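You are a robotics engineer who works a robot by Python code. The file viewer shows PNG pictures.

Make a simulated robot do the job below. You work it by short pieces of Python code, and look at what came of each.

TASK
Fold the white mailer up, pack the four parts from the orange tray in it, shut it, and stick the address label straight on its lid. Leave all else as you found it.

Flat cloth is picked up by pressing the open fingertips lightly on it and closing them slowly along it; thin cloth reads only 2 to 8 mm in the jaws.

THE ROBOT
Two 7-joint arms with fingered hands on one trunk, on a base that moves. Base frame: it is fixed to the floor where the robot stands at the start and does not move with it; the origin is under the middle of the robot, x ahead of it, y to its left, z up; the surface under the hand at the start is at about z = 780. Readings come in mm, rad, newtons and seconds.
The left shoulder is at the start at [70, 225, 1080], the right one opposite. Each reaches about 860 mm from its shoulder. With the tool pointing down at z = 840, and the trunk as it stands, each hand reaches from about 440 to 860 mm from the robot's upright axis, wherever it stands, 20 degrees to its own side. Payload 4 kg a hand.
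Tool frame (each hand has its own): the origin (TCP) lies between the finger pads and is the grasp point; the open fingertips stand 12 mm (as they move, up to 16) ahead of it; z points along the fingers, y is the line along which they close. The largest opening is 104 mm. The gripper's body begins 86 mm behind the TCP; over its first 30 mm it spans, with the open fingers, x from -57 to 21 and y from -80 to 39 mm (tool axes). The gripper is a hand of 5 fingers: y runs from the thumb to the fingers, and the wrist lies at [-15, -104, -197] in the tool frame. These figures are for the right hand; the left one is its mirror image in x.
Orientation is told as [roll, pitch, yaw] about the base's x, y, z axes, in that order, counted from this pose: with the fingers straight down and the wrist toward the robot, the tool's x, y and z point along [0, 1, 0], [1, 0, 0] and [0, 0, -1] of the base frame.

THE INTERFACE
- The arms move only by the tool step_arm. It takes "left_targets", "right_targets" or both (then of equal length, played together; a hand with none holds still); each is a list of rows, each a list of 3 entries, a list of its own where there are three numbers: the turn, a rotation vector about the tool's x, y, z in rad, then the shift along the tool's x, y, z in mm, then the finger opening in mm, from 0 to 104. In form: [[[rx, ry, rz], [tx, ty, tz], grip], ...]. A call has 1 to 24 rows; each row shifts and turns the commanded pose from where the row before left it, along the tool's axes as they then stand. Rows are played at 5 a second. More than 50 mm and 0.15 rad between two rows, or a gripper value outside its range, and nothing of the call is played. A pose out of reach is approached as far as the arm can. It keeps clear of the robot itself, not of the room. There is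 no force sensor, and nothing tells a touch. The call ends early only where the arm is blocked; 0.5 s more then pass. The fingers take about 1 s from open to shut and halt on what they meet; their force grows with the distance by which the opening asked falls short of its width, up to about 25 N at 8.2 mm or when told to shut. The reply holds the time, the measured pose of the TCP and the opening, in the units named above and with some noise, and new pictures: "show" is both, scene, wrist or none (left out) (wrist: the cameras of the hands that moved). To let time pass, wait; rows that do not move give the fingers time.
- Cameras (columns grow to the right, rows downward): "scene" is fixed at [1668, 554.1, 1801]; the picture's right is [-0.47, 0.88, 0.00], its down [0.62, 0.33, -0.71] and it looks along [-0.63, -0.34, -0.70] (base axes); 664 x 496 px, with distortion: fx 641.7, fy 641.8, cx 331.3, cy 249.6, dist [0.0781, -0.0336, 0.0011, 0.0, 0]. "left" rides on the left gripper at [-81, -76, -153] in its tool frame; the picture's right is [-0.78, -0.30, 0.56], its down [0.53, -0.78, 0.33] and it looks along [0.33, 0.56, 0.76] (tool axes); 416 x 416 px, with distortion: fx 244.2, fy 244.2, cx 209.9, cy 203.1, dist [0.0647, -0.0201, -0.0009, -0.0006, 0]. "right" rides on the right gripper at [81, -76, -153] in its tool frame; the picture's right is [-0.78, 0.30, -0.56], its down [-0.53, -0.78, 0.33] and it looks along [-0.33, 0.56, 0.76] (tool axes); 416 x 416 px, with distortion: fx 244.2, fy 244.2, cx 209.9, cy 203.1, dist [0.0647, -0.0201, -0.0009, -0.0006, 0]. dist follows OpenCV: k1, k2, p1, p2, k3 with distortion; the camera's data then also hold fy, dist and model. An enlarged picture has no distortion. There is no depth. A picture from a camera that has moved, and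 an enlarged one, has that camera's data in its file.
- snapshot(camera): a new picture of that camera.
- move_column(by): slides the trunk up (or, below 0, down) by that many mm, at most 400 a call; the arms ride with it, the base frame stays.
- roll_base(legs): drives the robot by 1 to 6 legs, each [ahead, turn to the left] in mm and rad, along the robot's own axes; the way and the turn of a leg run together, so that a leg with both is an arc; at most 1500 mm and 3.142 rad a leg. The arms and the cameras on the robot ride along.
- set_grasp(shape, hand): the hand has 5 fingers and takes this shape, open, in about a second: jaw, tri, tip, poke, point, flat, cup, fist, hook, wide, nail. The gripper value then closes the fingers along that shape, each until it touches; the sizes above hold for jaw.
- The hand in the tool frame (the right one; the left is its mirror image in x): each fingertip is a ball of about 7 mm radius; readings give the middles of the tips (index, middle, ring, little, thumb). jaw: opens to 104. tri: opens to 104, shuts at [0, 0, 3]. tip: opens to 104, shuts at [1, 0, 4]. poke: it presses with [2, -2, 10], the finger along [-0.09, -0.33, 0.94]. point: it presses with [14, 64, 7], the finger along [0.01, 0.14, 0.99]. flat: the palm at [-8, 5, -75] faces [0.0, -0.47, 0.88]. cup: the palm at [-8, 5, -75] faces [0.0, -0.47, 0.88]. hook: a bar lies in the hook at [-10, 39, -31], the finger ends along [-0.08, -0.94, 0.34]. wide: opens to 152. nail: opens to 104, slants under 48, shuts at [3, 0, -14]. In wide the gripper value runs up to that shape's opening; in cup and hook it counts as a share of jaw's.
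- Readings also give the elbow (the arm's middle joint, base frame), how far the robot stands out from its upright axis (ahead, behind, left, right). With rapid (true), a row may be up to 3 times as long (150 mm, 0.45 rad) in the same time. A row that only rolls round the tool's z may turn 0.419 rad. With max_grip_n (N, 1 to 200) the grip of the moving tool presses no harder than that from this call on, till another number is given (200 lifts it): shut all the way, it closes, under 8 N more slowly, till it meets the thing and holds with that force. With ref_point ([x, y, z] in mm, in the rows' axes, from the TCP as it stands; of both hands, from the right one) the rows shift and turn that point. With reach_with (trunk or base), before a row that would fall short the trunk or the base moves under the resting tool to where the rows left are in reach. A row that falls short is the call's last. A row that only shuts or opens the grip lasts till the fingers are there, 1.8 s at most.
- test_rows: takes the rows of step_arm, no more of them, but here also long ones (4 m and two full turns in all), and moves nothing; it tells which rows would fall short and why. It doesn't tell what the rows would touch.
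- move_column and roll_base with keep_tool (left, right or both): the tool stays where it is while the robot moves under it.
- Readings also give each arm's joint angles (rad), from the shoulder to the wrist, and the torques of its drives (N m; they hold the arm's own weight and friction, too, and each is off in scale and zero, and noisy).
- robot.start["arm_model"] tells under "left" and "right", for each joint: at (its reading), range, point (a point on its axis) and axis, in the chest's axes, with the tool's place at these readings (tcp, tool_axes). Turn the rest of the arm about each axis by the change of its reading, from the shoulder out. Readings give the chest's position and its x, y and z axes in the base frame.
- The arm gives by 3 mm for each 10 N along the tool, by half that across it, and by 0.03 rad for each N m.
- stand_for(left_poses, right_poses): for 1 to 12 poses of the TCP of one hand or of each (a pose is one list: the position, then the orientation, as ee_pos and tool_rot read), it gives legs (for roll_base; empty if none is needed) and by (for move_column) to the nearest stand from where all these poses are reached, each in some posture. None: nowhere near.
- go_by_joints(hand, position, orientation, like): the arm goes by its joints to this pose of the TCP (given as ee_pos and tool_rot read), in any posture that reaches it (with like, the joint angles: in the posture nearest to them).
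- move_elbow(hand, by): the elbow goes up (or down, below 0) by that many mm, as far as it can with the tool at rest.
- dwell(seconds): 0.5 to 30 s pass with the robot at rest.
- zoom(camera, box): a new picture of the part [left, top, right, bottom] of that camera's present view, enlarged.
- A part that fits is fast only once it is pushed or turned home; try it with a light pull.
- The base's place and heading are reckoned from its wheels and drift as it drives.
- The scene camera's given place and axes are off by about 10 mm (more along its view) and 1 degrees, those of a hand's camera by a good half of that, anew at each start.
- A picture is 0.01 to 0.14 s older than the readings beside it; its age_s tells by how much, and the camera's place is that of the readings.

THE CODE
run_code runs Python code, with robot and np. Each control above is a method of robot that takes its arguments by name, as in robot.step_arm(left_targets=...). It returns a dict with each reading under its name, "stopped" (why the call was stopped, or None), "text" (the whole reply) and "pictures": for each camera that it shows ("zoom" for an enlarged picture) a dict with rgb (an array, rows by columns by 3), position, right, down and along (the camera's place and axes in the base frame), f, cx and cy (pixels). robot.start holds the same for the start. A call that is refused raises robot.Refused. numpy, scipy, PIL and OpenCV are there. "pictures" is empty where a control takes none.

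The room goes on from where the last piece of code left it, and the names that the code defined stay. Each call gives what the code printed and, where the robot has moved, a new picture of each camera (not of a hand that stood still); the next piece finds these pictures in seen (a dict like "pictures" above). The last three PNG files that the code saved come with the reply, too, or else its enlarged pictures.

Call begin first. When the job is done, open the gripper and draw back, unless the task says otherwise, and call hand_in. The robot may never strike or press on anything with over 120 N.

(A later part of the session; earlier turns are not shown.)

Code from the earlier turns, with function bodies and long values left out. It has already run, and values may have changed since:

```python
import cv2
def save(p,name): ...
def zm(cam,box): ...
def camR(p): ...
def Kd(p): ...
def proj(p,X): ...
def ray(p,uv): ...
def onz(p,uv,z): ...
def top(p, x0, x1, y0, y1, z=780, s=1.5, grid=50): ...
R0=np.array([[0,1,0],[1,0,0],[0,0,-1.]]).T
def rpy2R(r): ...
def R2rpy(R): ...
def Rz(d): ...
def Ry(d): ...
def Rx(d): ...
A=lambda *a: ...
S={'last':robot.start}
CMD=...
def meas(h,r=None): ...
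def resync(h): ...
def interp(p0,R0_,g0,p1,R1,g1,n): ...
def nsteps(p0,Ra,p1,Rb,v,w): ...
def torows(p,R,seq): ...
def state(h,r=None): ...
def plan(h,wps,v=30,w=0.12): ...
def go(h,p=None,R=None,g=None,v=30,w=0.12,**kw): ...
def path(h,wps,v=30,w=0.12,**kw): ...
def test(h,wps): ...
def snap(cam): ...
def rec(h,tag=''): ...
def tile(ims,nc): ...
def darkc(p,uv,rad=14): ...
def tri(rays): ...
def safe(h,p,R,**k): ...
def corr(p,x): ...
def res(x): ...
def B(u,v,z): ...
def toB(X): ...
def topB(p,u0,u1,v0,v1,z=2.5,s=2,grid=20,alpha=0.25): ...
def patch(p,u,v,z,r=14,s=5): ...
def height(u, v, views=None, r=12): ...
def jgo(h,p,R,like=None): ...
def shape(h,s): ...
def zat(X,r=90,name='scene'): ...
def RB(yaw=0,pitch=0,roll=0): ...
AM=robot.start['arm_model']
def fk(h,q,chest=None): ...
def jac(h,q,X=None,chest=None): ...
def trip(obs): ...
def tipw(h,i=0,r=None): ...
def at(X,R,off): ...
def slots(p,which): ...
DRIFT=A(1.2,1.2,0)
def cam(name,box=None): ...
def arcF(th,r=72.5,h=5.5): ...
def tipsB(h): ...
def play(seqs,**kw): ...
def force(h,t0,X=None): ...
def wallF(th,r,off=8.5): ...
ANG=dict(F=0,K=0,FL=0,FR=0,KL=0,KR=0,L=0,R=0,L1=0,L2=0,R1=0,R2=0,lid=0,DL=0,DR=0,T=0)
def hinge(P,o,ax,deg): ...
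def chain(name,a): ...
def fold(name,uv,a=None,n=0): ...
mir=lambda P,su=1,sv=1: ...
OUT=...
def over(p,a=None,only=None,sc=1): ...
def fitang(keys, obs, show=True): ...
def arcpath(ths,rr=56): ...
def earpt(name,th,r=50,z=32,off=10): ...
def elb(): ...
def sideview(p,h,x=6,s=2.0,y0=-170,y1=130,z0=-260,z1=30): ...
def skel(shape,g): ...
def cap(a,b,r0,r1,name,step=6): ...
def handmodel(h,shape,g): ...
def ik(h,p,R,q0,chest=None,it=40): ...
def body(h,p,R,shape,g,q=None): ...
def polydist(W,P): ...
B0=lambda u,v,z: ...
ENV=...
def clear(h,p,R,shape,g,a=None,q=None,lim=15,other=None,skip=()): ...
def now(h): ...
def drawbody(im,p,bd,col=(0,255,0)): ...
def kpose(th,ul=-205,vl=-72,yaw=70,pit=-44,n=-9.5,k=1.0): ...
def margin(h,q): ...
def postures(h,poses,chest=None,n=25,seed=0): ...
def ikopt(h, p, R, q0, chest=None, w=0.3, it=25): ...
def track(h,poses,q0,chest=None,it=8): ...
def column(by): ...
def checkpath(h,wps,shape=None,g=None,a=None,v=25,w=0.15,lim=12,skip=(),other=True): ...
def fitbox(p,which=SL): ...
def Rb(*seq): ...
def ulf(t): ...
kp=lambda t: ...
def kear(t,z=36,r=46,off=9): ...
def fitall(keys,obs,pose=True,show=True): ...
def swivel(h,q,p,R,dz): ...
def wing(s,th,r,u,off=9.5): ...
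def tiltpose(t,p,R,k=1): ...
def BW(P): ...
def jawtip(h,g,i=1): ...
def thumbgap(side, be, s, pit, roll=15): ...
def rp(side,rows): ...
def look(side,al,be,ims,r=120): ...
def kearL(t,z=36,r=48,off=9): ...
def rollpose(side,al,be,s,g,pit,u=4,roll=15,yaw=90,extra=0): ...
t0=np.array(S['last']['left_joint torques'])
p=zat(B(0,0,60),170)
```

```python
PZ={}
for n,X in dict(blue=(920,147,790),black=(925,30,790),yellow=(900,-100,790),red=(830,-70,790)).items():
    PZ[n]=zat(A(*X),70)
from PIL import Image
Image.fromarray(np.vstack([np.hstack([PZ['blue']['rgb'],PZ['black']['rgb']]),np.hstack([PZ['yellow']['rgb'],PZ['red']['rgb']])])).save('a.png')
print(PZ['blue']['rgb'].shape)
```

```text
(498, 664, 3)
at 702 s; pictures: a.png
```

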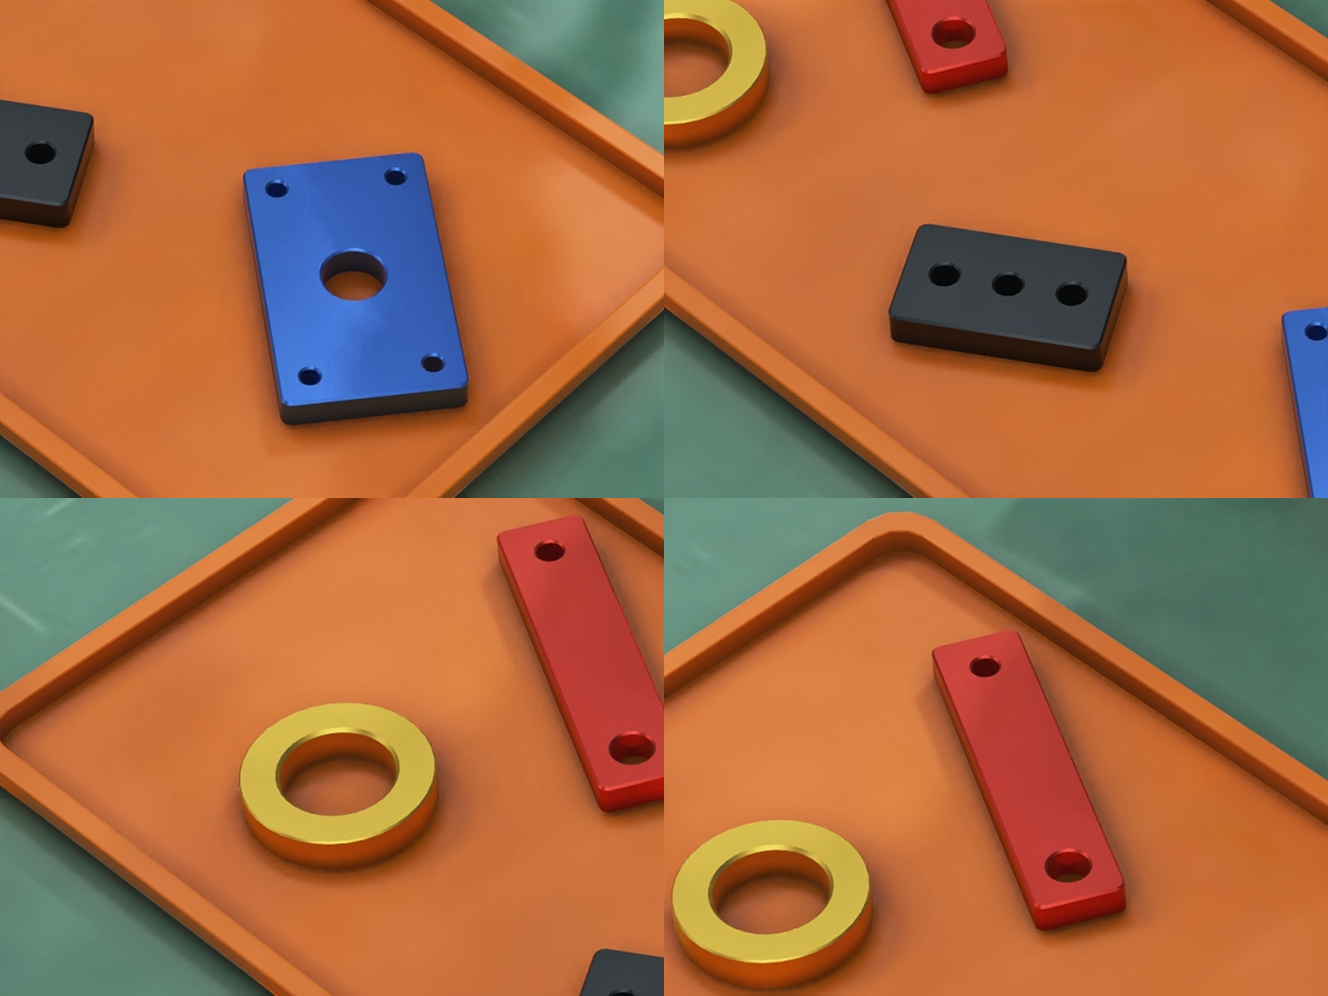

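```python
PC=dict(blue=[(243,170),(422,151),(469,385),(281,406)],black=[(255,222),(465,252),(440,350),(224,317)],red=[(267,149),(353,131),(463,392),(371,412)],yellow=[(240,278),(338,205),(437,268),(338,346)])
for n in PC:
    X=onz(PZ[n],PC[n],794); print(n,X.round(1).tolist(),X.mean(0),[round(np.linalg.norm(X[i]-X[i-1]),1) for i in range(4)])
print(onz(PZ['blue'],[(285,404),(286,424)],794), onz(PZ['blue'],[(286,424)],784))
pr=cam('right',[220,290,416,416]); save(pr,'a.png'); print(pr['position'],pr['rgb'].shape)
print(S['last']['left_joint angles'],S['last']['right_joint angles'])
print(ENV)
```

```text
blue [[908.1, 110.2, 794.0], [876.9, 151.4, 794.0], [945.5, 202.6, 794.0], [976.8, 161.3, 794.0]] [926.81 156.38 794.  ] [np.float64(85.6), np.float64(51.6), np.float64(85.6), np.float64(51.8)]
black [[928.4, 5.1, 794.0], [909.5, 62.2, 794.0], [943.5, 74.7, 794.0], [962.1, 16.7, 794.0]] [935.88  39.67 794.  ] [np.float64(35.6), np.float64(60.2), np.float64(36.2), np.float64(60.9)]
red [[806.4, -107.6, 794.0], [788.1, -90.2, 794.0], [861.2, -7.4, 794.0], [879.7, -25.2, 794.0]] [833.86 -57.6  794.  ] [np.float64(110.3), np.float64(25.2), np.float64(110.5), np.float64(25.7)]
yellow [[922.6, -114.6, 794.0], [886.1, -107.3, 794.0], [893.1, -69.4, 794.0], [930.6, -76.4, 794.0]] [908.1  -91.93 794.  ] [np.float64(39.1), np.float64(37.2), np.float64(38.5), np.float64(38.2)]
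[[975.63 161.9  794.  ]
 [981.47 165.49 794.  ]] [[974.66 161.62 784.  ]]
[ 584.84 -155.42 1050.28] (416, 416, 3)
[1.504, 0.607, -1.805, 1.349, 2.304, -1.187, -1.124] [1.272, 0.48, -1.391, 1.405, 1.904, -1.312, -1.22]
{'table': array([[ 352.2 , -302.82,  780.  ],
       [1007.53, -465.47,  780.  ],
       [1357.21,  965.8 ,  780.  ],
       [ 695.71, 1111.83,  780.  ]]), 'card': array([[ 823.03,  301.1 ,  780.  ],
       [ 729.55,  398.79, 1055.  ],
       [ 975.5 ,  722.58, 1055.  ],
       [1068.98,  624.89,  780.  ]]), 'cardback': array([[ 672.79,  418.76,  780.  ],
       [ 729.55,  398.79, 1055.  ],
       [ 975.5 ,  722.58, 1055.  ],
       [ 918.74,  742.55,  780.  ]]), 'cardside': array([[ 672.79,  418.76,  780.  ],
       [ 729.55,  398.79, 1055.  ],
       [ 823.03,  301.1 ,  780.  ]]), 'block': array([[ 556.32, -206.69,  852.  ],
       [ 659.83, -231.9 ,  852.  ],
       [ 632.14, -342.25,  852.  ],
       [ 528.64, -317.04,  852.  ]]), 'tray': array([[ 848.16,  244.23,  796.  ],
       [ 758.48, -153.52,  796.  ],
       [ 950.66, -200.91,  796.  ],
       [1041.41,  197.77,  796.  ]]), 'cabinet': array([[ 170.,  560.,  600.],
       [ 170., 1000.,  600.],
       [ 170., 1000., 1600.],
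       [ 170.,  560., 1600.]])}
at 702 s; pictures: a.png
```

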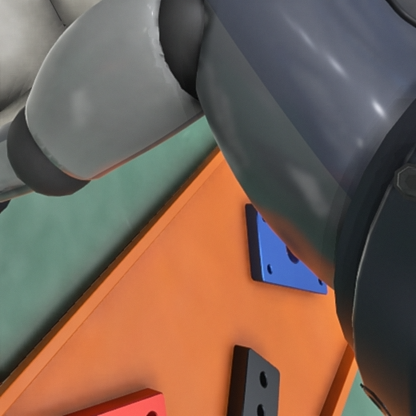

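```python
for g in (0,10,25,36,45,52,60,70,80,104): print(g,[jawtip('right',g,i).round(1).tolist() for i in range(5)])
for k in ('lid','DL','DR','T'): print(k,np.array(OUT[k]).round(1).tolist())
print({k:v for k,v in S['last'].items() if k not in('text','pictures')})
print(AM['left']['range'],AM['right']['range'])
```

```text
0 [[6.0, 6.0, 4.0], [-11.0, 6.0, 4.0], [-27.0, 6.0, 0.0], [-42.5, 8.0, -12.0], [0.0, -7.0, 3.0]]
10 [[6.0, 11.2, 3.6], [-11.0, 11.6, 4.0], [-27.0, 12.0, 0.0], [-42.5, 14.0, -12.0], [0.0, -12.2, 3.0]]
25 [[6.0, 19.0, 3.0], [-11.0, 20.0, 4.0], [-27.0, 21.0, 0.0], [-42.5, 23.0, -12.0], [0.0, -20.0, 3.0]]
36 [[6.0, 24.7, 3.3], [-11.0, 25.3, 4.0], [-27.0, 26.3, 0.3], [-42.5, 28.0, -12.0], [0.0, -25.7, 3.0]]
45 [[6.0, 29.3, 3.6], [-11.0, 29.7, 4.0], [-27.0, 30.7, 0.6], [-42.5, 32.1, -12.0], [0.0, -30.3, 3.0]]
52 [[6.0, 32.9, 3.8], [-11.0, 33.1, 4.0], [-27.0, 34.1, 0.8], [-42.5, 35.3, -12.0], [0.0, -33.9, 3.0]]
60 [[6.0, 37.0, 4.0], [-11.0, 37.0, 4.0], [-27.0, 38.0, 1.0], [-42.5, 39.0, -12.0], [0.0, -38.0, 3.0]]
70 [[6.0, 41.8, 3.8], [-11.0, 42.0, 4.0], [-27.0, 43.0, 1.0], [-42.5, 43.1, -13.6], [0.0, -42.8, 2.9]]
80 [[6.0, 46.5, 3.5], [-11.0, 47.0, 4.0], [-27.0, 48.0, 1.0], [-42.5, 47.2, -15.2], [0.0, -47.5, 2.8]]
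104 [[6.0, 58.0, 3.0], [-11.0, 59.0, 4.0], [-27.0, 60.0, 1.0], [-42.5, 57.0, -19.0], [0.0, -59.0, 2.5]]
lid [[-150.0, 107.5], [-299.0, 107.5], [-299.0, -107.5], [-150.0, -107.5]]
DL [[-151.0, 107.5], [-154.0, 121.0], [-165.0, 138.0], [-186.0, 156.0], [-213.0, 171.5], [-269.0, 171.5], [-291.0, 107.5]]
DR [[-151.0, -107.5], [-154.0, -121.0], [-165.0, -138.0], [-186.0, -156.0], [-213.0, -171.5], [-269.0, -171.5], [-291.0, -107.5]]
T [[-299, 102], [-345, 102], [-358, 96], [-364, 82], [-364, -82], [-358, -96], [-345, -102], [-299, -102]]
{'stopped': None, 'clock': 702.0, 'left_ee_pos': [617.6, 115.8, 887.4], 'left_tool_rot': [-0.264, -0.004, -1.714], 'left_grip_width': 39.2, 'left_shape': 'jaw', 'left_fingertips': [[-6.4, 27.4, 4.2], [11.1, 26.7, 3.6], [27.1, 27.8, -0.2], [42.9, 28.9, -13.5], [-0.2, -27.3, 2.8]], 'left_joint angles': [1.504, 0.607, -1.805, 1.349, 2.304, -1.187, -1.124], 'left_joint torques': [18.01, -0.41, 6.76, 0.04, 0.75, -0.1, 0.08], 'left_elbow': [464.1, 399.1, 1158.7], 'right_ee_pos': [619.9, -43.1, 890.9], 'right_tool_rot': [0.003, 0.003, 2.041], 'right_grip_width': 81.7, 'right_shape': 'jaw', 'right_fingertips': [[5.8, 46.8, 3.7], [-11.5, 47.2, 4.2], [-28.0, 48.5, -1.0], [-42.0, 48.9, -14.8], [0.5, -48.1, 3.0]], 'right_joint angles': [1.272, 0.48, -1.391, 1.405, 1.904, -1.312, -1.22], 'right_joint torques': [18.19, 0.05, 7.04, 0.85, 0.83, 0.11, 0.02], 'right_elbow': [473.6, -357.0, 1095.0], "right joints allow a turn about the tool's z of": [3.665, -2.094], 'trunk travel left (down, up)': [-677.0, 263.0], 'robot x, y, heading': [113.6, 0.5, -0.0], 'stands out': [641.0, 270.0, 473.0, 434.0], 'chest position': [113.5, 0.7, 1180.9], 'chest axes': [[1.0, 0.0004, -0.0002], [-0.0004, 1.0, -0.0001], [0.0002, 0.0001, 1.0]]}
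[[-1.15192, 2.96706], [-0.40143, 2.56563], [-2.56563, 2.56563], [0.03491, 2.51327], [-2.86234, 2.86234], [-2.00713, 2.00713], [-3.00197, 3.00197]] [[-1.15192, 2.96706], [-0.40143, 2.56563], [-2.56563, 2.56563], [0.03491, 2.51327], [-2.86234, 2.86234], [-2.00713, 2.00713], [-3.00197, 3.00197]]
at 702 s; pictures: none, as the robot has not moved
```

```python
PART=dict(blue=dict(c=A(926.8,156.4),ax=36.7,L=86,W=52),black=dict(c=A(935.9,39.7),ax=108.3,L=60,W=36),red=dict(c=A(833.9,-57.6),ax=48.5,L=110,W=25),yellow=dict(c=A(908.1,-91.9),ax=0,L=54,W=54))
def RW(yaw=0,pitch=0,roll=0): return Rz(yaw)@Ry(pitch)@Rx(roll)@R0
def armclear(h,q,chest,a=None):
    _,_,pts,_=fk(h,q,chest); o=cap(pts[3],pts[5],50,36,'forearm',25)+cap(pts[1],pts[3],50,55,'upperarm',30)
    W=np.array([t[0] for t in o]); r=np.array([t[1] for t in o])
    polys={k:BW(fold(k,OUT[k],a)) for k in('lid','DL','DR','T')}; polys.update({k:ENV[k] for k in('card','cardside','cardback','block')})
    d={k:(polydist(W,P)-r).min() for k,P in polys.items()}; k=min(d,key=d.get)
    return k,round(d[k]),pts[3].round(0),round(np.linalg.norm(pts[5]-pts[1]))
c0=np.array(S['last']['chest position'])
for dx,dz in ((0,0),(75,0),(75,-50),(75,50)):
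    ch=c0+A(dx,0,dz); print('---',dx,dz)
    for h,n,yaw in (('left','blue',-53.3),('left','black',-71.7),('left','black',18.3),('right','black',18.3),('left','red',-41.5),('right','red',-41.5),('right','red',138.5),('right','yellow',45),('right','yellow',20)):
        p=np.r_[PART[n]['c'],795]; q,e=ikopt(h,p,RW(yaw),S['last'][h+'_joint angles'],ch)
        print(h,n,yaw,'e=%.3f'%e,armclear(h,q,ch))
```

```text
--- 0 0
left blue -53.3 e=0.305 ('card', 93, array([ 493.,  325., 1123.]), 610)
left black -71.7 e=0.527 ('DL', 103, array([ 502.,  312., 1160.]), 574)
left black 18.3 e=0.218 ('T', 9, array([ 497.,  187., 1084.]), 632)
right black 18.3 e=0.309 ('DR', 53, array([ 494., -215., 1069.]), 628)
left red -41.5 e=0.012 ('T', -43, array([ 480.,  115., 1085.]), 641)
right red -41.5 e=0.000 ('T', 0, array([ 486., -152., 1068.]), 634)
right red 138.5 e=0.547 ('DR', 106, array([ 476., -327., 1067.]), 566)
right yellow 45 e=0.170 ('DR', 70, array([ 489., -252., 1058.]), 630)
right yellow 20 e=0.084 ('DR', 59, array([ 495., -222., 1069.]), 636)
--- 75 0
left blue -53.3 e=0.016 ('DL', 78, array([ 573.,  250., 1082.]), 641)
left black -71.7 e=0.222 ('DL', 118, array([ 578.,  278., 1116.]), 610)
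left black 18.3 e=0.001 ('T', 8, array([ 566.,  152., 1084.]), 638)
right black 18.3 e=0.036 ('T', 23, array([ 561., -144., 1075.]), 638)
left red -41.5 e=0.001 ('T', 82, array([ 581.,  243., 1109.]), 578)
right red -41.5 e=0.960 ('block', 40, array([ 534., -280., 1007.]), 633)
right red 138.5 e=0.251 ('DR', -7, array([ 528., -185.,  994.]), 605)
right yellow 45 e=0.000 ('DR', 104, array([ 562., -283., 1063.]), 618)
right yellow 20 e=0.000 ('DR', 118, array([ 559., -301., 1068.]), 594)
--- 75 -50
left blue -53.3 e=0.001 ('card', 72, array([ 574.,  286., 1052.]), 634)
left black -71.7 e=0.125 ('DL', 61, array([ 583.,  235., 1069.]), 633)
left black 18.3 e=0.001 ('T', 31, array([ 580.,  188., 1063.]), 625)
right black 18.3 e=0.000 ('T', 19, array([ 570., -146., 1053.]), 637)
left red -41.5 e=0.000 ('DL', 83, array([ 585.,  256., 1091.]), 564)
right red -41.5 e=1.022 ('block', 45, array([ 548., -289.,  986.]), 632)
right red 138.5 e=0.152 ('DR', 64, array([ 579., -231., 1050.]), 630)
right yellow 45 e=0.001 ('DR', 98, array([ 565., -304., 1036.]), 604)
right yellow 20 e=0.000 ('DR', 108, array([ 563., -317., 1043.]), 580)
--- 75 50
left blue -53.3 e=0.085 ('card', 85, array([ 563.,  287., 1118.]), 633)
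left black -71.7 e=0.267 ('DL', 133, array([ 573.,  278., 1145.]), 610)
left black 18.3 e=0.056 ('T', 31, array([ 562.,  163., 1116.]), 635)
right black 18.3 e=0.110 ('T', 52, array([ 554., -174., 1091.]), 630)
left red -41.5 e=0.001 ('T', 73, array([ 571.,  226., 1124.]), 596)
right red -41.5 e=0.891 ('block', 40, array([ 521., -271., 1036.]), 634)
right red 138.5 e=0.292 ('DR', 123, array([ 554., -278., 1093.]), 605)
right yellow 45 e=0.001 ('DR', 105, array([ 559., -243., 1094.]), 635)
right yellow 20 e=0.001 ('DR', 123, array([ 554., -277., 1094.]), 611)
at 702 s; pictures: none, as the robot has not moved
```

```python
ANG['K']=88
def mind(h,p,R,shape,g,skip=('base',)):
    W,r,n=body(h,p,R,shape,g,None); best=(1e9,)
    for k,o in OUT.items():
        if k in skip: continue
        d=polydist(W,BW(fold(k,o)))-r-1.5; i=d.argmin()
        if d[i]<best[0]: best=(round(d[i]),k,n[i])
    return best
print(OUT.keys())
skipb=[k for k in OUT if k not in('F','K','L2','R2','L1','R1','lid','DL','DR','T')]
for h,n,g,yaw,sh in (('left','red',40,-105,'tri'),('left','red',40,-115,'tri'),('left','blue',66,-105,'tri'),('right','yellow',68,110,'tri'),('left','black',74,-110,'tip')):
    print(h,n,yaw)
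    for u in (-30,-15,0,15,30):
        print(u,[mind(h,B(u,v,15),RB(yaw),sh,g,skipb)[0] for v in range(-80,81,20)])
```

```text
dict_keys(['base', 'F', 'K', 'FL', 'FR', 'KL', 'KR', 'L', 'L2', 'lid', 'DL', 'T', 'R', 'R2', 'DR'])
left red -105
-30 [-11, -11, -11, -11, -11, -11, -11, -11, -10]
-15 [-19, -19, -19, -19, -19, -19, -19, -19, -10]
0 [-10, -9, -4, -4, -4, -4, -4, -4, -10]
15 [-10, -9, 11, 11, 11, 11, 11, -2, -10]
30 [-10, -9, -4, -4, -4, -4, -4, -4, -10]
left red -115
-30 [-14, -14, -14, -14, -14, -14, -14, -12, -9]
-15 [-10, -8, 1, 1, 1, 1, 1, -1, -9]
0 [-10, -8, 12, 16, 16, 16, 16, -1, -9]
15 [-10, -8, 12, 12, 12, 12, 12, -1, -9]
30 [-10, -8, -3, -3, -3, -3, -3, -3, -9]
left blue -105
-30 [-11, -11, -11, -11, -11, -11, -11, -11, -5]
-15 [-19, -19, -19, -19, -19, -19, -19, -19, -6]
0 [-8, -9, -4, -4, -4, -4, -4, -5, -5]
15 [-8, -9, 5, 11, 11, 11, 11, -5, -5]
30 [-8, -9, -4, -4, -4, -4, -4, -5, -5]
right yellow 110
-30 [-5, -20, -21, -21, -21, -21, -21, -21, -21]
-15 [-5, -9, -9, -9, -9, -9, -9, -9, -10]
0 [-5, -5, 6, 6, 6, 6, 5, -9, -10]
15 [-5, -5, 11, 11, 11, 11, 5, -9, -10]
30 [-5, -5, -4, -4, -4, -4, -4, -9, -10]
left black -110
-30 [-21, -21, -21, -21, -21, -21, -21, -20, -6]
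-15 [-10, -9, -9, -9, -9, -9, -9, -9, -6]
0 [-10, 1, 6, 6, 6, 6, 6, -5, -6]
15 [-10, 1, 11, 11, 11, 11, 11, -5, -6]
30 [-10, -4, -4, -4, -4, -4, -4, -5, -6]
at 702 s; pictures: none, as the robot has not moved
```

```python
wl=[(A(650,150,960),RW(-90),80)]; wr=[(A(650,-110,960),RW(90),80)]
checkpath('left',wl); checkpath('right',wr)
print(DRIFT)
```

```text
  end q [ 1.58  0.81 -1.66  1.56  2.1  -1.08 -0.97] elbow [ 425.5   450.79 1182.2 ]
   every row is in reach
  end q [ 1.35  0.72 -1.31  1.56  1.86 -1.21 -0.81] elbow [ 439.66 -426.23 1127.82]
   every row is in reach
[1.2 1.2 0. ]
at 702 s; pictures: scene
```

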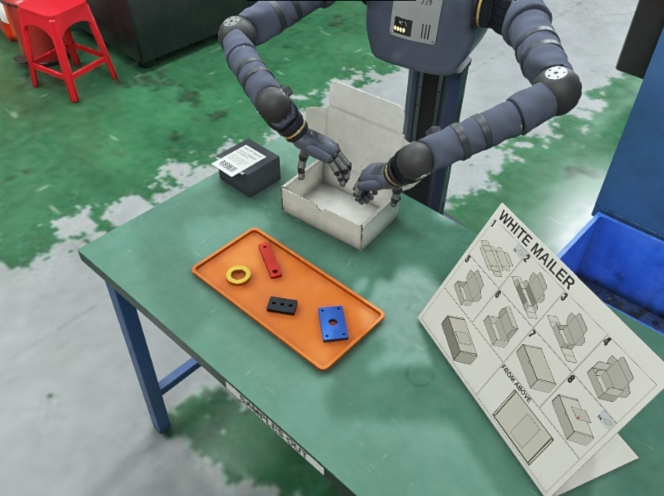

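```python
def both(wl,wr,v=30,w=0.12,**kw):
    a,b=plan('left',wl,v,w),plan('right',wr,v,w); n=max(len(a),len(b))
    a+=[a[-1]]*(n-len(a)); b+=[b[-1]]*(n-len(b)); return play({'left':a,'right':b},**kw)
both(wl,wr)
pb0=cam('left'); pb1=cam('right')
x0=np.array(S['last']['robot x, y, heading'])
def drive(d):
    r=robot.roll_base(legs=[[d,0]]); S['last']=r; print(r['stopped'],r['robot x, y, heading'])
    for h in CMD:
        p,R=meas(h); CMD[h]['p']=p; CMD[h]['R']=R
drive(75)
column(-40)
```

```text
left p=[649.8 149.1 957. ] err=[-0.2 -0.9 -3. ] rerr=[-0.06 -0.17 -0.07] grip=80.6
right p=[ 651.  -108.3  961.2] err=[1.  1.7 1.2] rerr=[ 0.34 -0.12 -0.16] grip=81.7
stopped in leg 1: the robot was blocked (the scanner: something stands in the base's way); the commanded pose is now the measured one [162.3, 1.2, 0.004]
left p=[699.  148.3 918. ] err=[-1.  -1.1  0.7] rerr=[ 0.   -0.11  0.  ] grip=80.6
right p=[ 699.4 -107.3  923. ] err=[-0.4  1.8  1.6] rerr=[-0.   -0.06 -0.  ] grip=81.7
None [163.0, 0.9, 1153.4]
at 709 s; pictures: scene, right, left
```

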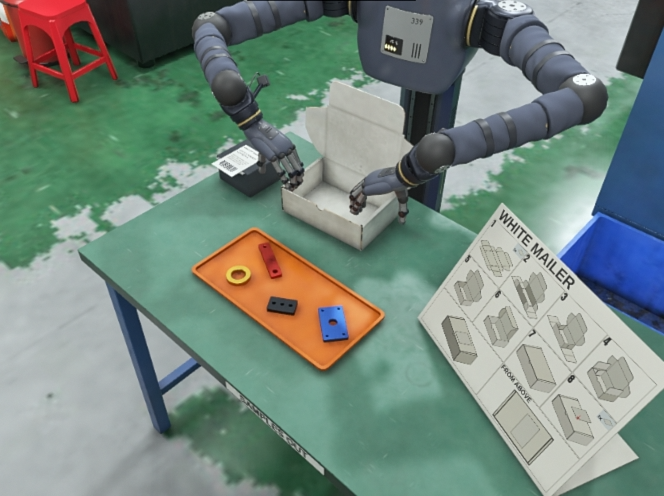

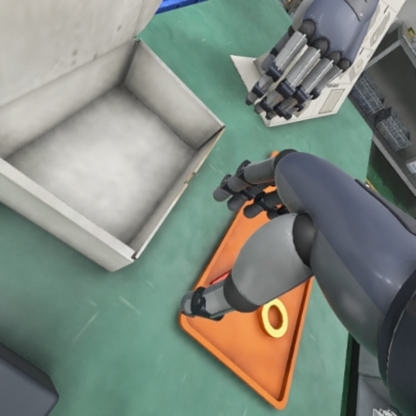

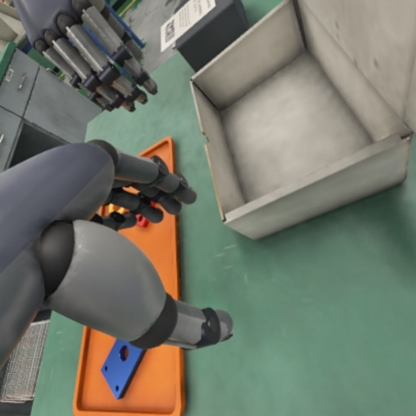

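```python
c0=np.array(S['last']['chest position'])
for dz in (0,-40):
    ch=c0+A(0,0,dz); print('---',dz)
    for h,n,yaw,roll in (('left','blue',-53.3,10),('left','blue',-53.3,20),('left','blue',-53.3,-20),('left','black',-71.7,20),('left','black',-71.7,30),('left','red',-41.5,0),('right','yellow',30,0),('right','yellow',10,0)):
        p=np.r_[PART[n]['c'],795]; q,e=ikopt(h,p,RW(yaw,0,roll),S['last'][h+'_joint angles'],ch)
        print(h,n,yaw,roll,'e=%.3f'%e,armclear(h,q,ch),(RW(yaw,0,roll)@A(0,0,1)).round(2))
pl,pr,ps=cam('left'),cam('right'),zat(B(0,0,100),220)
def drawparts(p,im=None,sc=1):
    im=(p['rgb'] if im is None else im).copy()
    for n,d in PART.items():
        z=d.get('z',794)
        if n=='yellow': P=[np.r_[d['c']+27*A(np.cos(t),np.sin(t)),z] for t in np.linspace(0,6.283,24)]
        else: P=[np.r_[d['c'],z]+Rz(d['ax'])@A(a*d['L']/2,b*d['W']/2,0) for a,b in((1,1),(1,-1),(-1,-1),(-1,1))]
        cv2.polylines(im,[(proj(p,np.array(P))*sc*16).round().astype(np.int32)],True,(0,255,255),1,cv2.LINE_AA,4)
    return im
save(tile([drawparts(pl,over(pl,sc=2),2),drawparts(pr,over(pr,sc=2),2)],2),'a.png'); save(over(ps),'b.png')
```

```text
--- 0
left blue -53.3 10 e=0.000 ('DL', 70, array([ 549.,  265., 1064.]), 637) [ 0.14  0.1  -0.98]
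left blue -53.3 20 e=0.001 ('card', 94, array([ 540.,  312., 1068.]), 612) [ 0.27  0.2  -0.94]
left blue -53.3 -20 e=0.367 ('card', 49, array([ 525.,  374., 1110.]), 586) [-0.27 -0.2  -0.94]
left black -71.7 20 e=0.050 ('DL', 30, array([ 547.,  207., 1054.]), 637) [ 0.32  0.11 -0.94]
left black -71.7 30 e=0.001 ('DL', 39, array([ 547.,  235., 1052.]), 626) [ 0.47  0.16 -0.87]
left red -41.5 0 e=0.001 ('DL', 53, array([ 555.,  234., 1079.]), 593) [ 0.  0. -1.]
right yellow 30 0 e=0.000 ('DR', 86, array([ 544., -274., 1052.]), 617) [ 0.  0. -1.]
right yellow 10 0 e=0.000 ('DR', 87, array([ 543., -276., 1052.]), 605) [ 0.  0. -1.]
--- -40
left blue -53.3 10 e=0.001 ('DL', 79, array([ 549.,  292., 1044.]), 628) [ 0.14  0.1  -0.98]
left blue -53.3 20 e=0.000 ('card', 87, array([ 542.,  326., 1051.]), 603) [ 0.27  0.2  -0.94]
left blue -53.3 -20 e=0.342 ('card', 43, array([ 526.,  376., 1086.]), 586) [-0.27 -0.2  -0.94]
left black -71.7 20 e=0.001 ('DL', 14, array([ 553.,  182., 1045.]), 641) [ 0.32  0.11 -0.94]
left black -71.7 30 e=0.001 ('DL', 40, array([ 553.,  254., 1035.]), 616) [ 0.47  0.16 -0.87]
left red -41.5 0 e=0.001 ('DL', 46, array([ 559.,  244., 1063.]), 583) [ 0.  0. -1.]
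right yellow 30 0 e=0.000 ('DR', 83, array([ 546., -289., 1031.]), 608) [ 0.  0. -1.]
right yellow 10 0 e=0.000 ('DR', 83, array([ 547., -289., 1033.]), 596) [ 0.  0. -1.]
at 709 s; pictures: a.png, b.png
```

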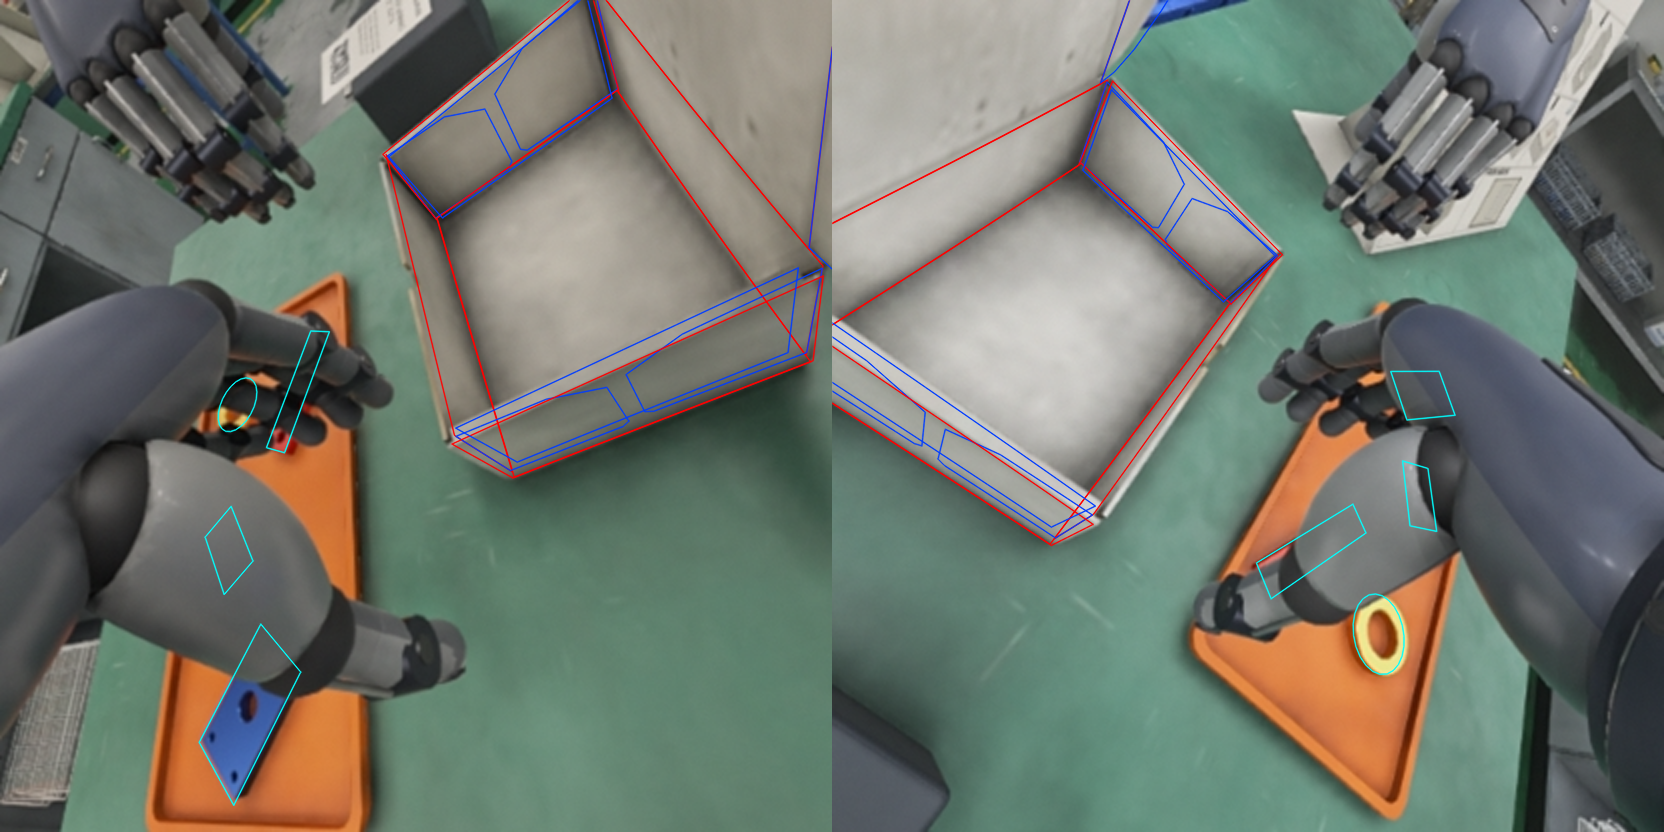

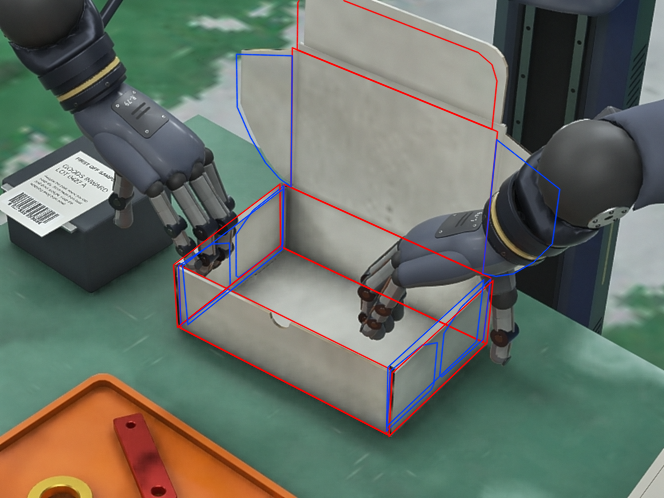

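```python
ANG.update(K=88,lid=-2.5,F=89)
for h,n,g,yaw,roll,sh in (('left','blue',66,-120,14,'tip'),('left','blue',66,-130,14,'tip'),('left','black',74,-130,30,'tip'),('left','black',74,-145,30,'tip'),('left','black',74,-160,30,'tip')):
    q,e=ikopt(h,B(10,0,15),RB(yaw,0,roll),S['last'][h+'_joint angles'])
    print(h,n,yaw,roll,round(e,3),q,armclear(h,q,None))
    for u in (-15,0,15,30):
        print(u,[mind(h,B(u,v,15),RB(yaw,0,roll),sh,g,skipb)[0] for v in range(-80,81,20)])
```

```text
left blue -120 14 0.001 [ 1.2   0.51 -1.57  1.63  1.8  -0.97 -1.39] ('DL', 31, array([ 510.,  369., 1045.]), 469)
-15 [-17, -17, -17, -17, -17, -17, -13, -9, -7]
0 [-9, -2, -2, -2, -2, -2, -1, -9, -7]
15 [-9, 8, 13, 13, 13, 13, 11, -9, -7]
30 [-9, 8, 13, 13, 13, 13, 11, -9, -7]
left blue -130 14 0.001 [ 1.19  0.46 -1.53  1.55  1.87 -1.11 -1.59] ('DL', 35, array([ 515.,  355., 1040.]), 486)
-15 [-8, 8, 8, 8, 8, 8, 12, -8, -9]
0 [-8, 12, 23, 23, 23, 23, 12, -8, -9]
15 [-8, 12, 25, 25, 25, 25, 12, -8, -9]
30 [-8, 10, 10, 10, 10, 10, 10, -8, -9]
left black -130 30 0.001 [ 1.09  0.6  -1.49  1.71  1.81 -0.88 -1.76] ('DL', 20, array([ 485.,  396., 1025.]), 451)
-15 [-22, -22, -22, -22, -13, -3, -3, -12, -8]
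0 [-8, -7, -7, -7, -4, 9, 0, -12, -8]
15 [-8, 8, 8, 8, 10, 19, 0, -12, -8]
30 [-8, 7, 7, 7, 7, 7, 0, -12, -8]
left black -145 30 0.001 [ 1.07  0.52 -1.42  1.56  1.91 -1.13 -2.05] ('DL', 31, array([ 494.,  373., 1015.]), 484)
-15 [-2, 1, 1, 1, 1, 1, -2, -13, -10]
0 [-2, 16, 16, 16, 16, 16, -2, -13, -10]
15 [-2, 15, 15, 15, 15, 15, -2, -13, -10]
30 [-2, 0, 0, 0, 0, 0, -2, -13, -10]
left black -160 30 0.001 [ 1.1   0.42 -1.41  1.4   1.96 -1.36 -2.29] ('DL', 35, array([ 509.,  343., 1015.]), 515)
-15 [3, 3, 3, 3, 3, 3, 0, -13, -10]
0 [7, 18, 18, 18, 18, 16, 0, -13, -10]
15 [7, 10, 10, 10, 10, 10, 0, -13, -10]
30 [-5, -5, -5, -5, -5, -5, -5, -13, -10]
at 709 s; pictures: none, as the robot has not moved
```

```python
wr=[(A(730,-200,950),RW(60),80)]
checkpath('right',wr); path('right',wr)
shape('left','tip')
Rk=RW(-71.7,0,30)
wl=[(A(800,110,930),RW(-80,0,20),84),(np.r_[PART['black']['c'],850],Rk,84)]
checkpath('left',wl,lim=30)
```

```text
end q [ 1.37  0.94 -1.3   1.65  1.7  -1.08 -0.41] elbow [ 440.18 -478.83 1115.82]
   every row is in reach
right p=[ 732.  -200.2  949. ] err=[ 2.  -0.2 -1. ] rerr=[ 0.31 -0.04  0.22] grip=81.7
tip 94.8 [[-0.3, 55.7, 3.3], [9.3, -3.6, -43.9], [24.7, -7.3, -50.0], [37.2, -8.6, -55.0], [0.2, -59.5, 1.9]]
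  end q [ 1.36  0.17 -1.57  0.73  1.58 -0.59 -0.93] elbow [ 554.77  260.4  1085.43]
   every row is in reach
at 711 s; pictures: scene, right, left
```

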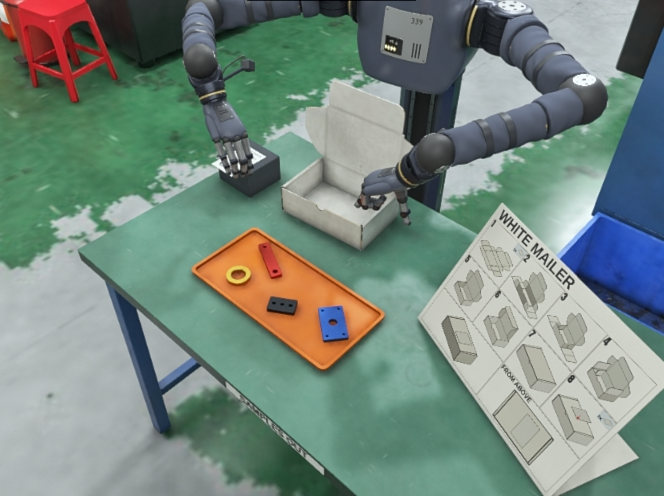

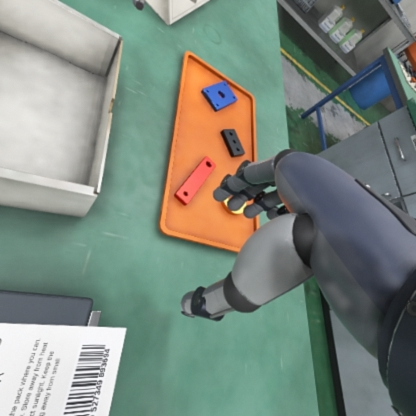

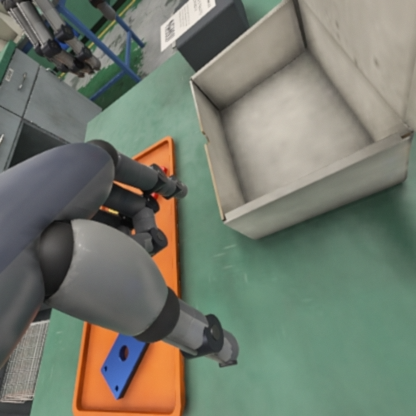

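```python
pr=cam('right',[150,60,290,200])
path('left',wl)
print(S['last']['left_elbow'],S['last']['left_fingertips'])
pl=zat(np.r_[PART['black']['c'],794],80,'left')
save(tile([drawparts(pr),drawparts(pl)],2),'a.png')
```

```text
left p=[933.6  38.4 851. ] err=[-2.3 -1.3  1. ] rerr=[-0.12 -0.   -0.03] grip=85.5
[557.0, 257.0, 1103.4] [[-0.1, 49.0, 4.0], [8.2, -4.4, -46.2], [24.8, -6.7, -54.8], [36.3, -9.4, -61.5], [0.4, -49.3, 2.7]]
at 714 s; pictures: scene, left, a.png
```

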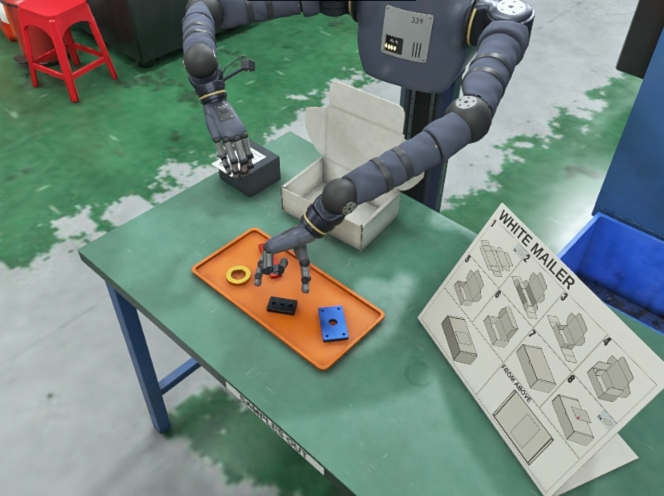

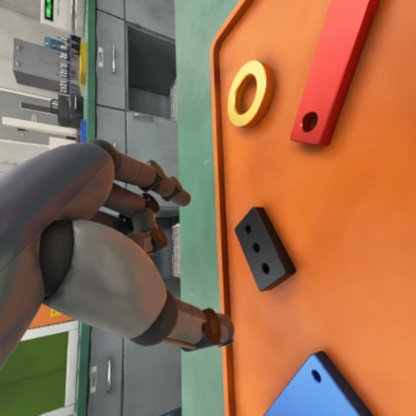

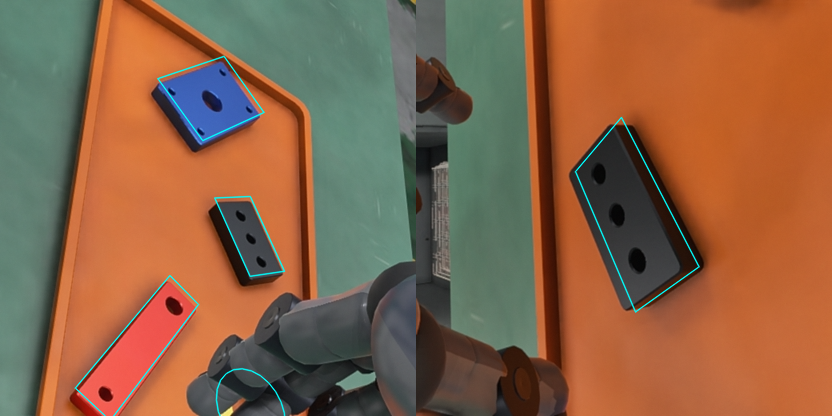

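```python
print(trip([(PZ['black'],(344,284)),(pr,(251,239)),(pl,(201,215))]))
print(trip([(PZ['black'],(344,284)),(pl,(201,215))]))
print(trip([(pr,(251,239)),(pl,(201,215))]))
print(trip([(PZ['black'],(344,284)),(pr,(251,239))]))
print('blue',trip([(PZ['blue'],(353,274)),(pr,(212,100))]))
pf=cam('left')
print('red',trip([(PZ['red'],(404,367)),(pr,(174,305)),(pf,(310,121.5))]))
print('ring',trip([(PZ['yellow'],(338,274)),(pf,(246.5,93.5))]))
```

```text
(array([937.86,  39.01, 794.86]), array([323.95,  89.47,  14.86]), array([1.33, 2.63, 2.36]))
(array([938.21,  40.43, 797.23]), array([324.09,  90.93,  17.23]), array([0.27, 0.27]))
(array([941.  ,  39.36, 792.3 ]), array([327.01,  90.27,  12.3 ]), array([2.05, 2.05]))
(array([936.26,  37.86, 793.41]), array([322.53,  88.11,  13.41]), array([1.21, 1.21]))
blue (array([925.93, 154.83, 792.27]), array([295.45, 202.36,  12.27]), array([0.87, 0.87]))
red (array([862.44, -26.93, 793.99]), array([258.83,  13.35,  13.99]), array([1.36, 1.7 , 1.84]))
ring (array([909.86, -90.43, 796.  ]), array([314.91, -42.65,  16.  ]), array([0.21, 0.21]))
at 714 s; pictures: none, as the robot has not moved
```

```python
PART['black']['c']=A(938,40); PART['yellow']['c']=A(909.5,-91); PART['blue']['c']=A(927.5,156.3)
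def servo(h,p,R,g=None,v=30,**kw):
    go(h,p,R,g,v=v,**kw); e=meas(h)[0]-p
    if np.linalg.norm(e)>1.2: go(h,p-e,R)
    return CMD[h]['p']-p
Xk=at(np.r_[PART['black']['c'],806],Rk,(0,0,3.5))
off=servo('left',Xk,Rk,80,v=20)
t0=np.array(S['last']['left_joint torques'])
for dz in (9,12,14):
    go('left',Xk+off-A(0,0,dz),v=6); print(dz,force('left',t0),[tipw('left',i) for i in (0,4)])
p=zat(np.r_[PART['black']['c'],794],70); p2=zat(np.r_[PART['black']['c'],794],70,'left'); save(tile([p,p2],2),'a.png')
```

```text
left p=[935.8  39.  810.3] err=[-0.54 -0.45  1.27] rerr=[-0.01  0.03 -0.03] grip=81.0
left p=[938.1  38.6 808.2] err=[ 1.22 -1.3   0.44] rerr=[-0.06  0.2  -0.03] grip=79.7
left p=[936.9  39.8 799. ] err=[ 0.02 -0.1   0.24] rerr=[ 0.03 -0.08 -0.09] grip=79.7
9 [-0.57  0.25  0.69] [array([953.16,  -2.75, 796.89]), array([923.29,  85.75, 796.94])]
left p=[937.3  39.6 795.9] err=[ 0.42 -0.3   0.14] rerr=[-0.08 -0.11 -0.09] grip=79.7
12 [-0.46  0.36  0.61] [array([953.56,  -2.96, 793.88]), array([923.69,  85.54, 793.74])]
left p=[937.   39.4 795.1] err=[ 0.12 -0.5   1.34] rerr=[-0.08 -0.11 -0.09] grip=79.7
14 [-0.08  0.02  0.48] [array([953.26,  -3.16, 793.08]), array([923.39,  85.34, 792.94])]
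at 718 s; pictures: scene, left, a.png
```

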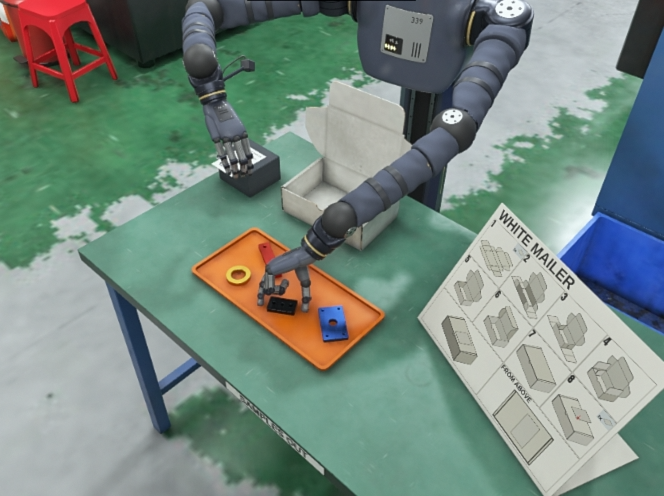

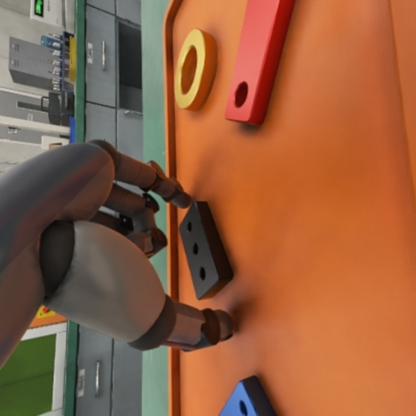

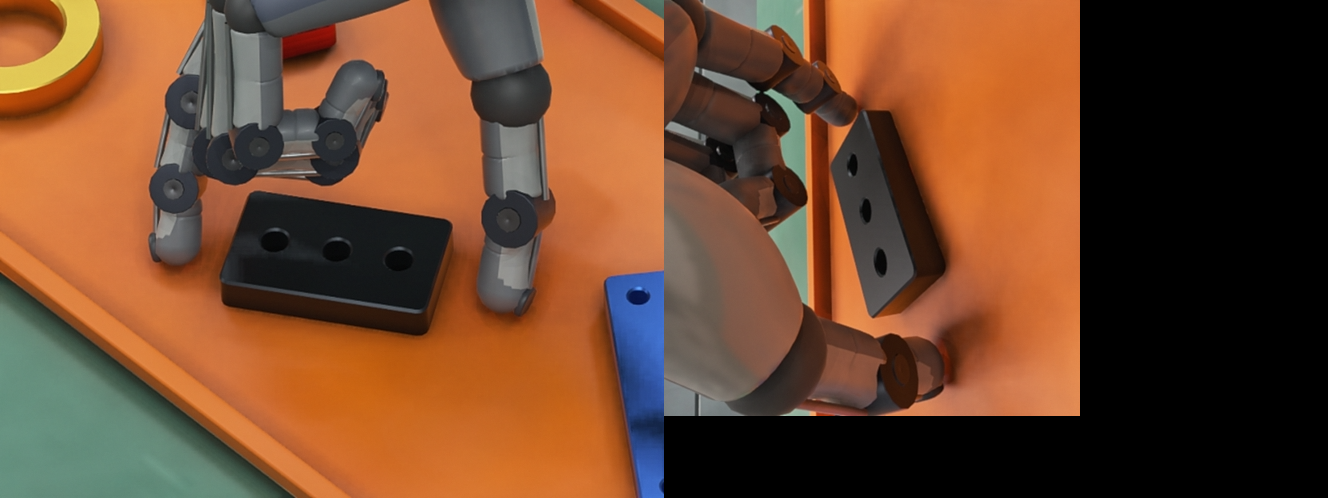

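```python
for dz in (16,17.5):
    go('left',Xk+off-A(0,0,dz),v=6); f=force('left',t0); print(dz,f,[tipw('left',i) for i in (0,4)])
    if f[2]>1.6: break
```

```text
left p=[937.   39.1 794.8] err=[ 0.12 -0.8   3.04] rerr=[-0.08 -0.11 -0.09] grip=79.7
16 [-1.75  0.91  3.94] [array([953.26,  -3.46, 792.78]), array([923.39,  85.04, 792.64])]
at 719 s; pictures: scene
```

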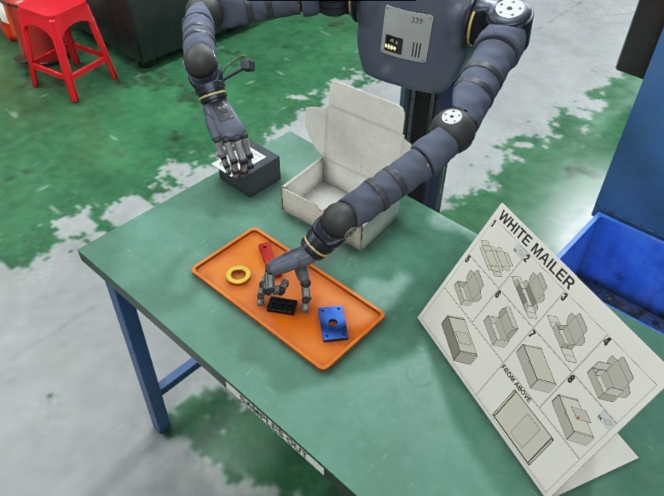

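```python
go('left',Xk+off-A(0,0,13.6),v=6)
go('left',g=66); go('left',g=45,max_grip_n=12); robot.dwell(seconds=0.5)
print(S['last']['left_fingertips'])
go('left',Xk+off+A(0,0,20),v=8)
p=zat(np.r_[PART['black']['c'],814],70); p2=zat(np.r_[PART['black']['c'],824],70,'left'); save(tile([p,p2],2),'a.png')
```

```text
left p=[936.6  39.7 795.2] err=[-0.28 -0.2   1.04] rerr=[ 0.03 -0.08 -0.09] grip=80.1
left p=[936.9  39.8 796.9] err=[ 0.02 -0.1   2.74] rerr=[-0.08 -0.11 -0.09] grip=57.2
left p=[936.6  39.9 796.5] err=[-0.28 -0.    2.34] rerr=[ 0.03 -0.08 -0.09] grip=53.7
[[0.5, 34.7, 4.4], [7.8, -2.7, -55.9], [25.0, -7.2, -62.7], [36.5, -7.2, -68.6], [1.2, -34.1, 2.8]]
left p=[937.5  39.2 828.7] err=[ 0.62 -0.7   0.94] rerr=[ 0.03 -0.08 -0.09] grip=53.6
at 723 s; pictures: scene, left, a.png
```

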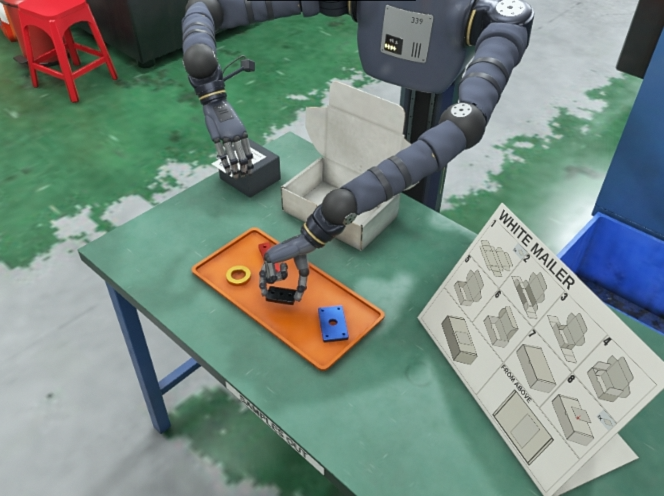

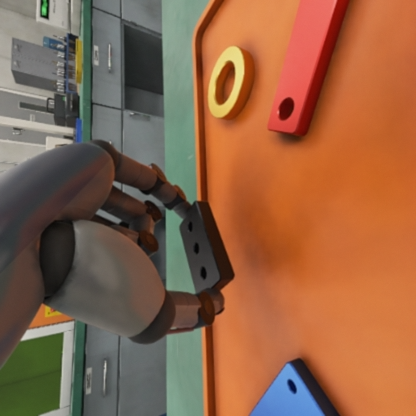

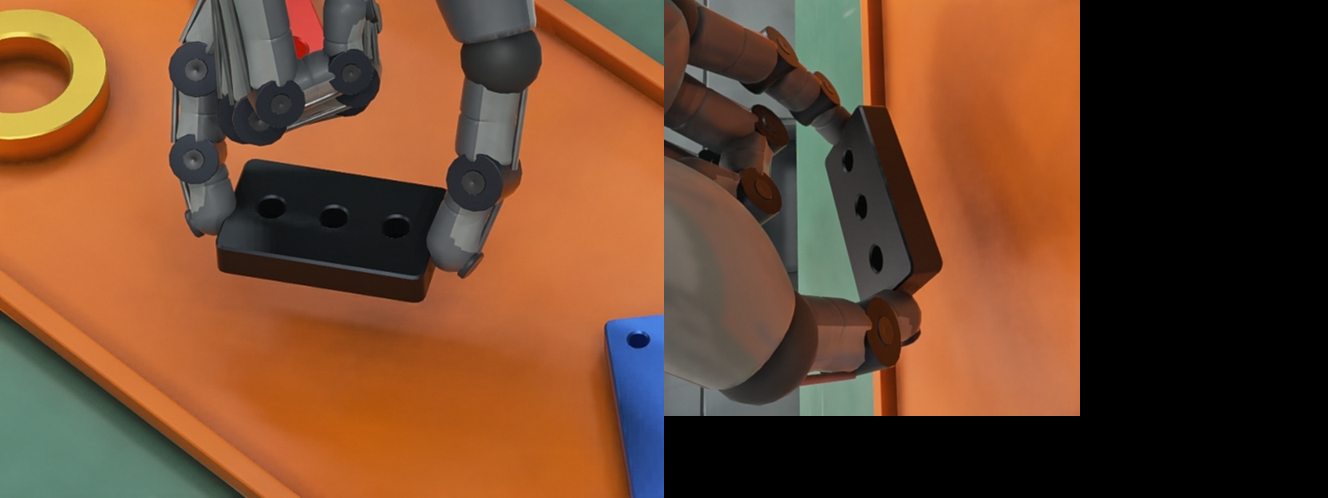

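```python
Rp=RB(-163,0,28)
wl=[(A(900,40,900),Rk,None),(B(130,-10,125),RB(-120,0,28),None),(B(20,-55,125),Rp,None),(B(-2,-66,100),Rp,None),(B(-2,-66,30),Rp,None)]
checkpath('left',wl,g=62,lim=16,skip=('base',))
```

```text
23/23 [ -2. -66.  30.] DL:forearm=9
  end q [ 1.11  0.27 -1.41  1.38  1.92 -1.37 -2.17] elbow [ 525.33  292.29 1015.85]
   every row is in reach
at 723 s; pictures: scene
```

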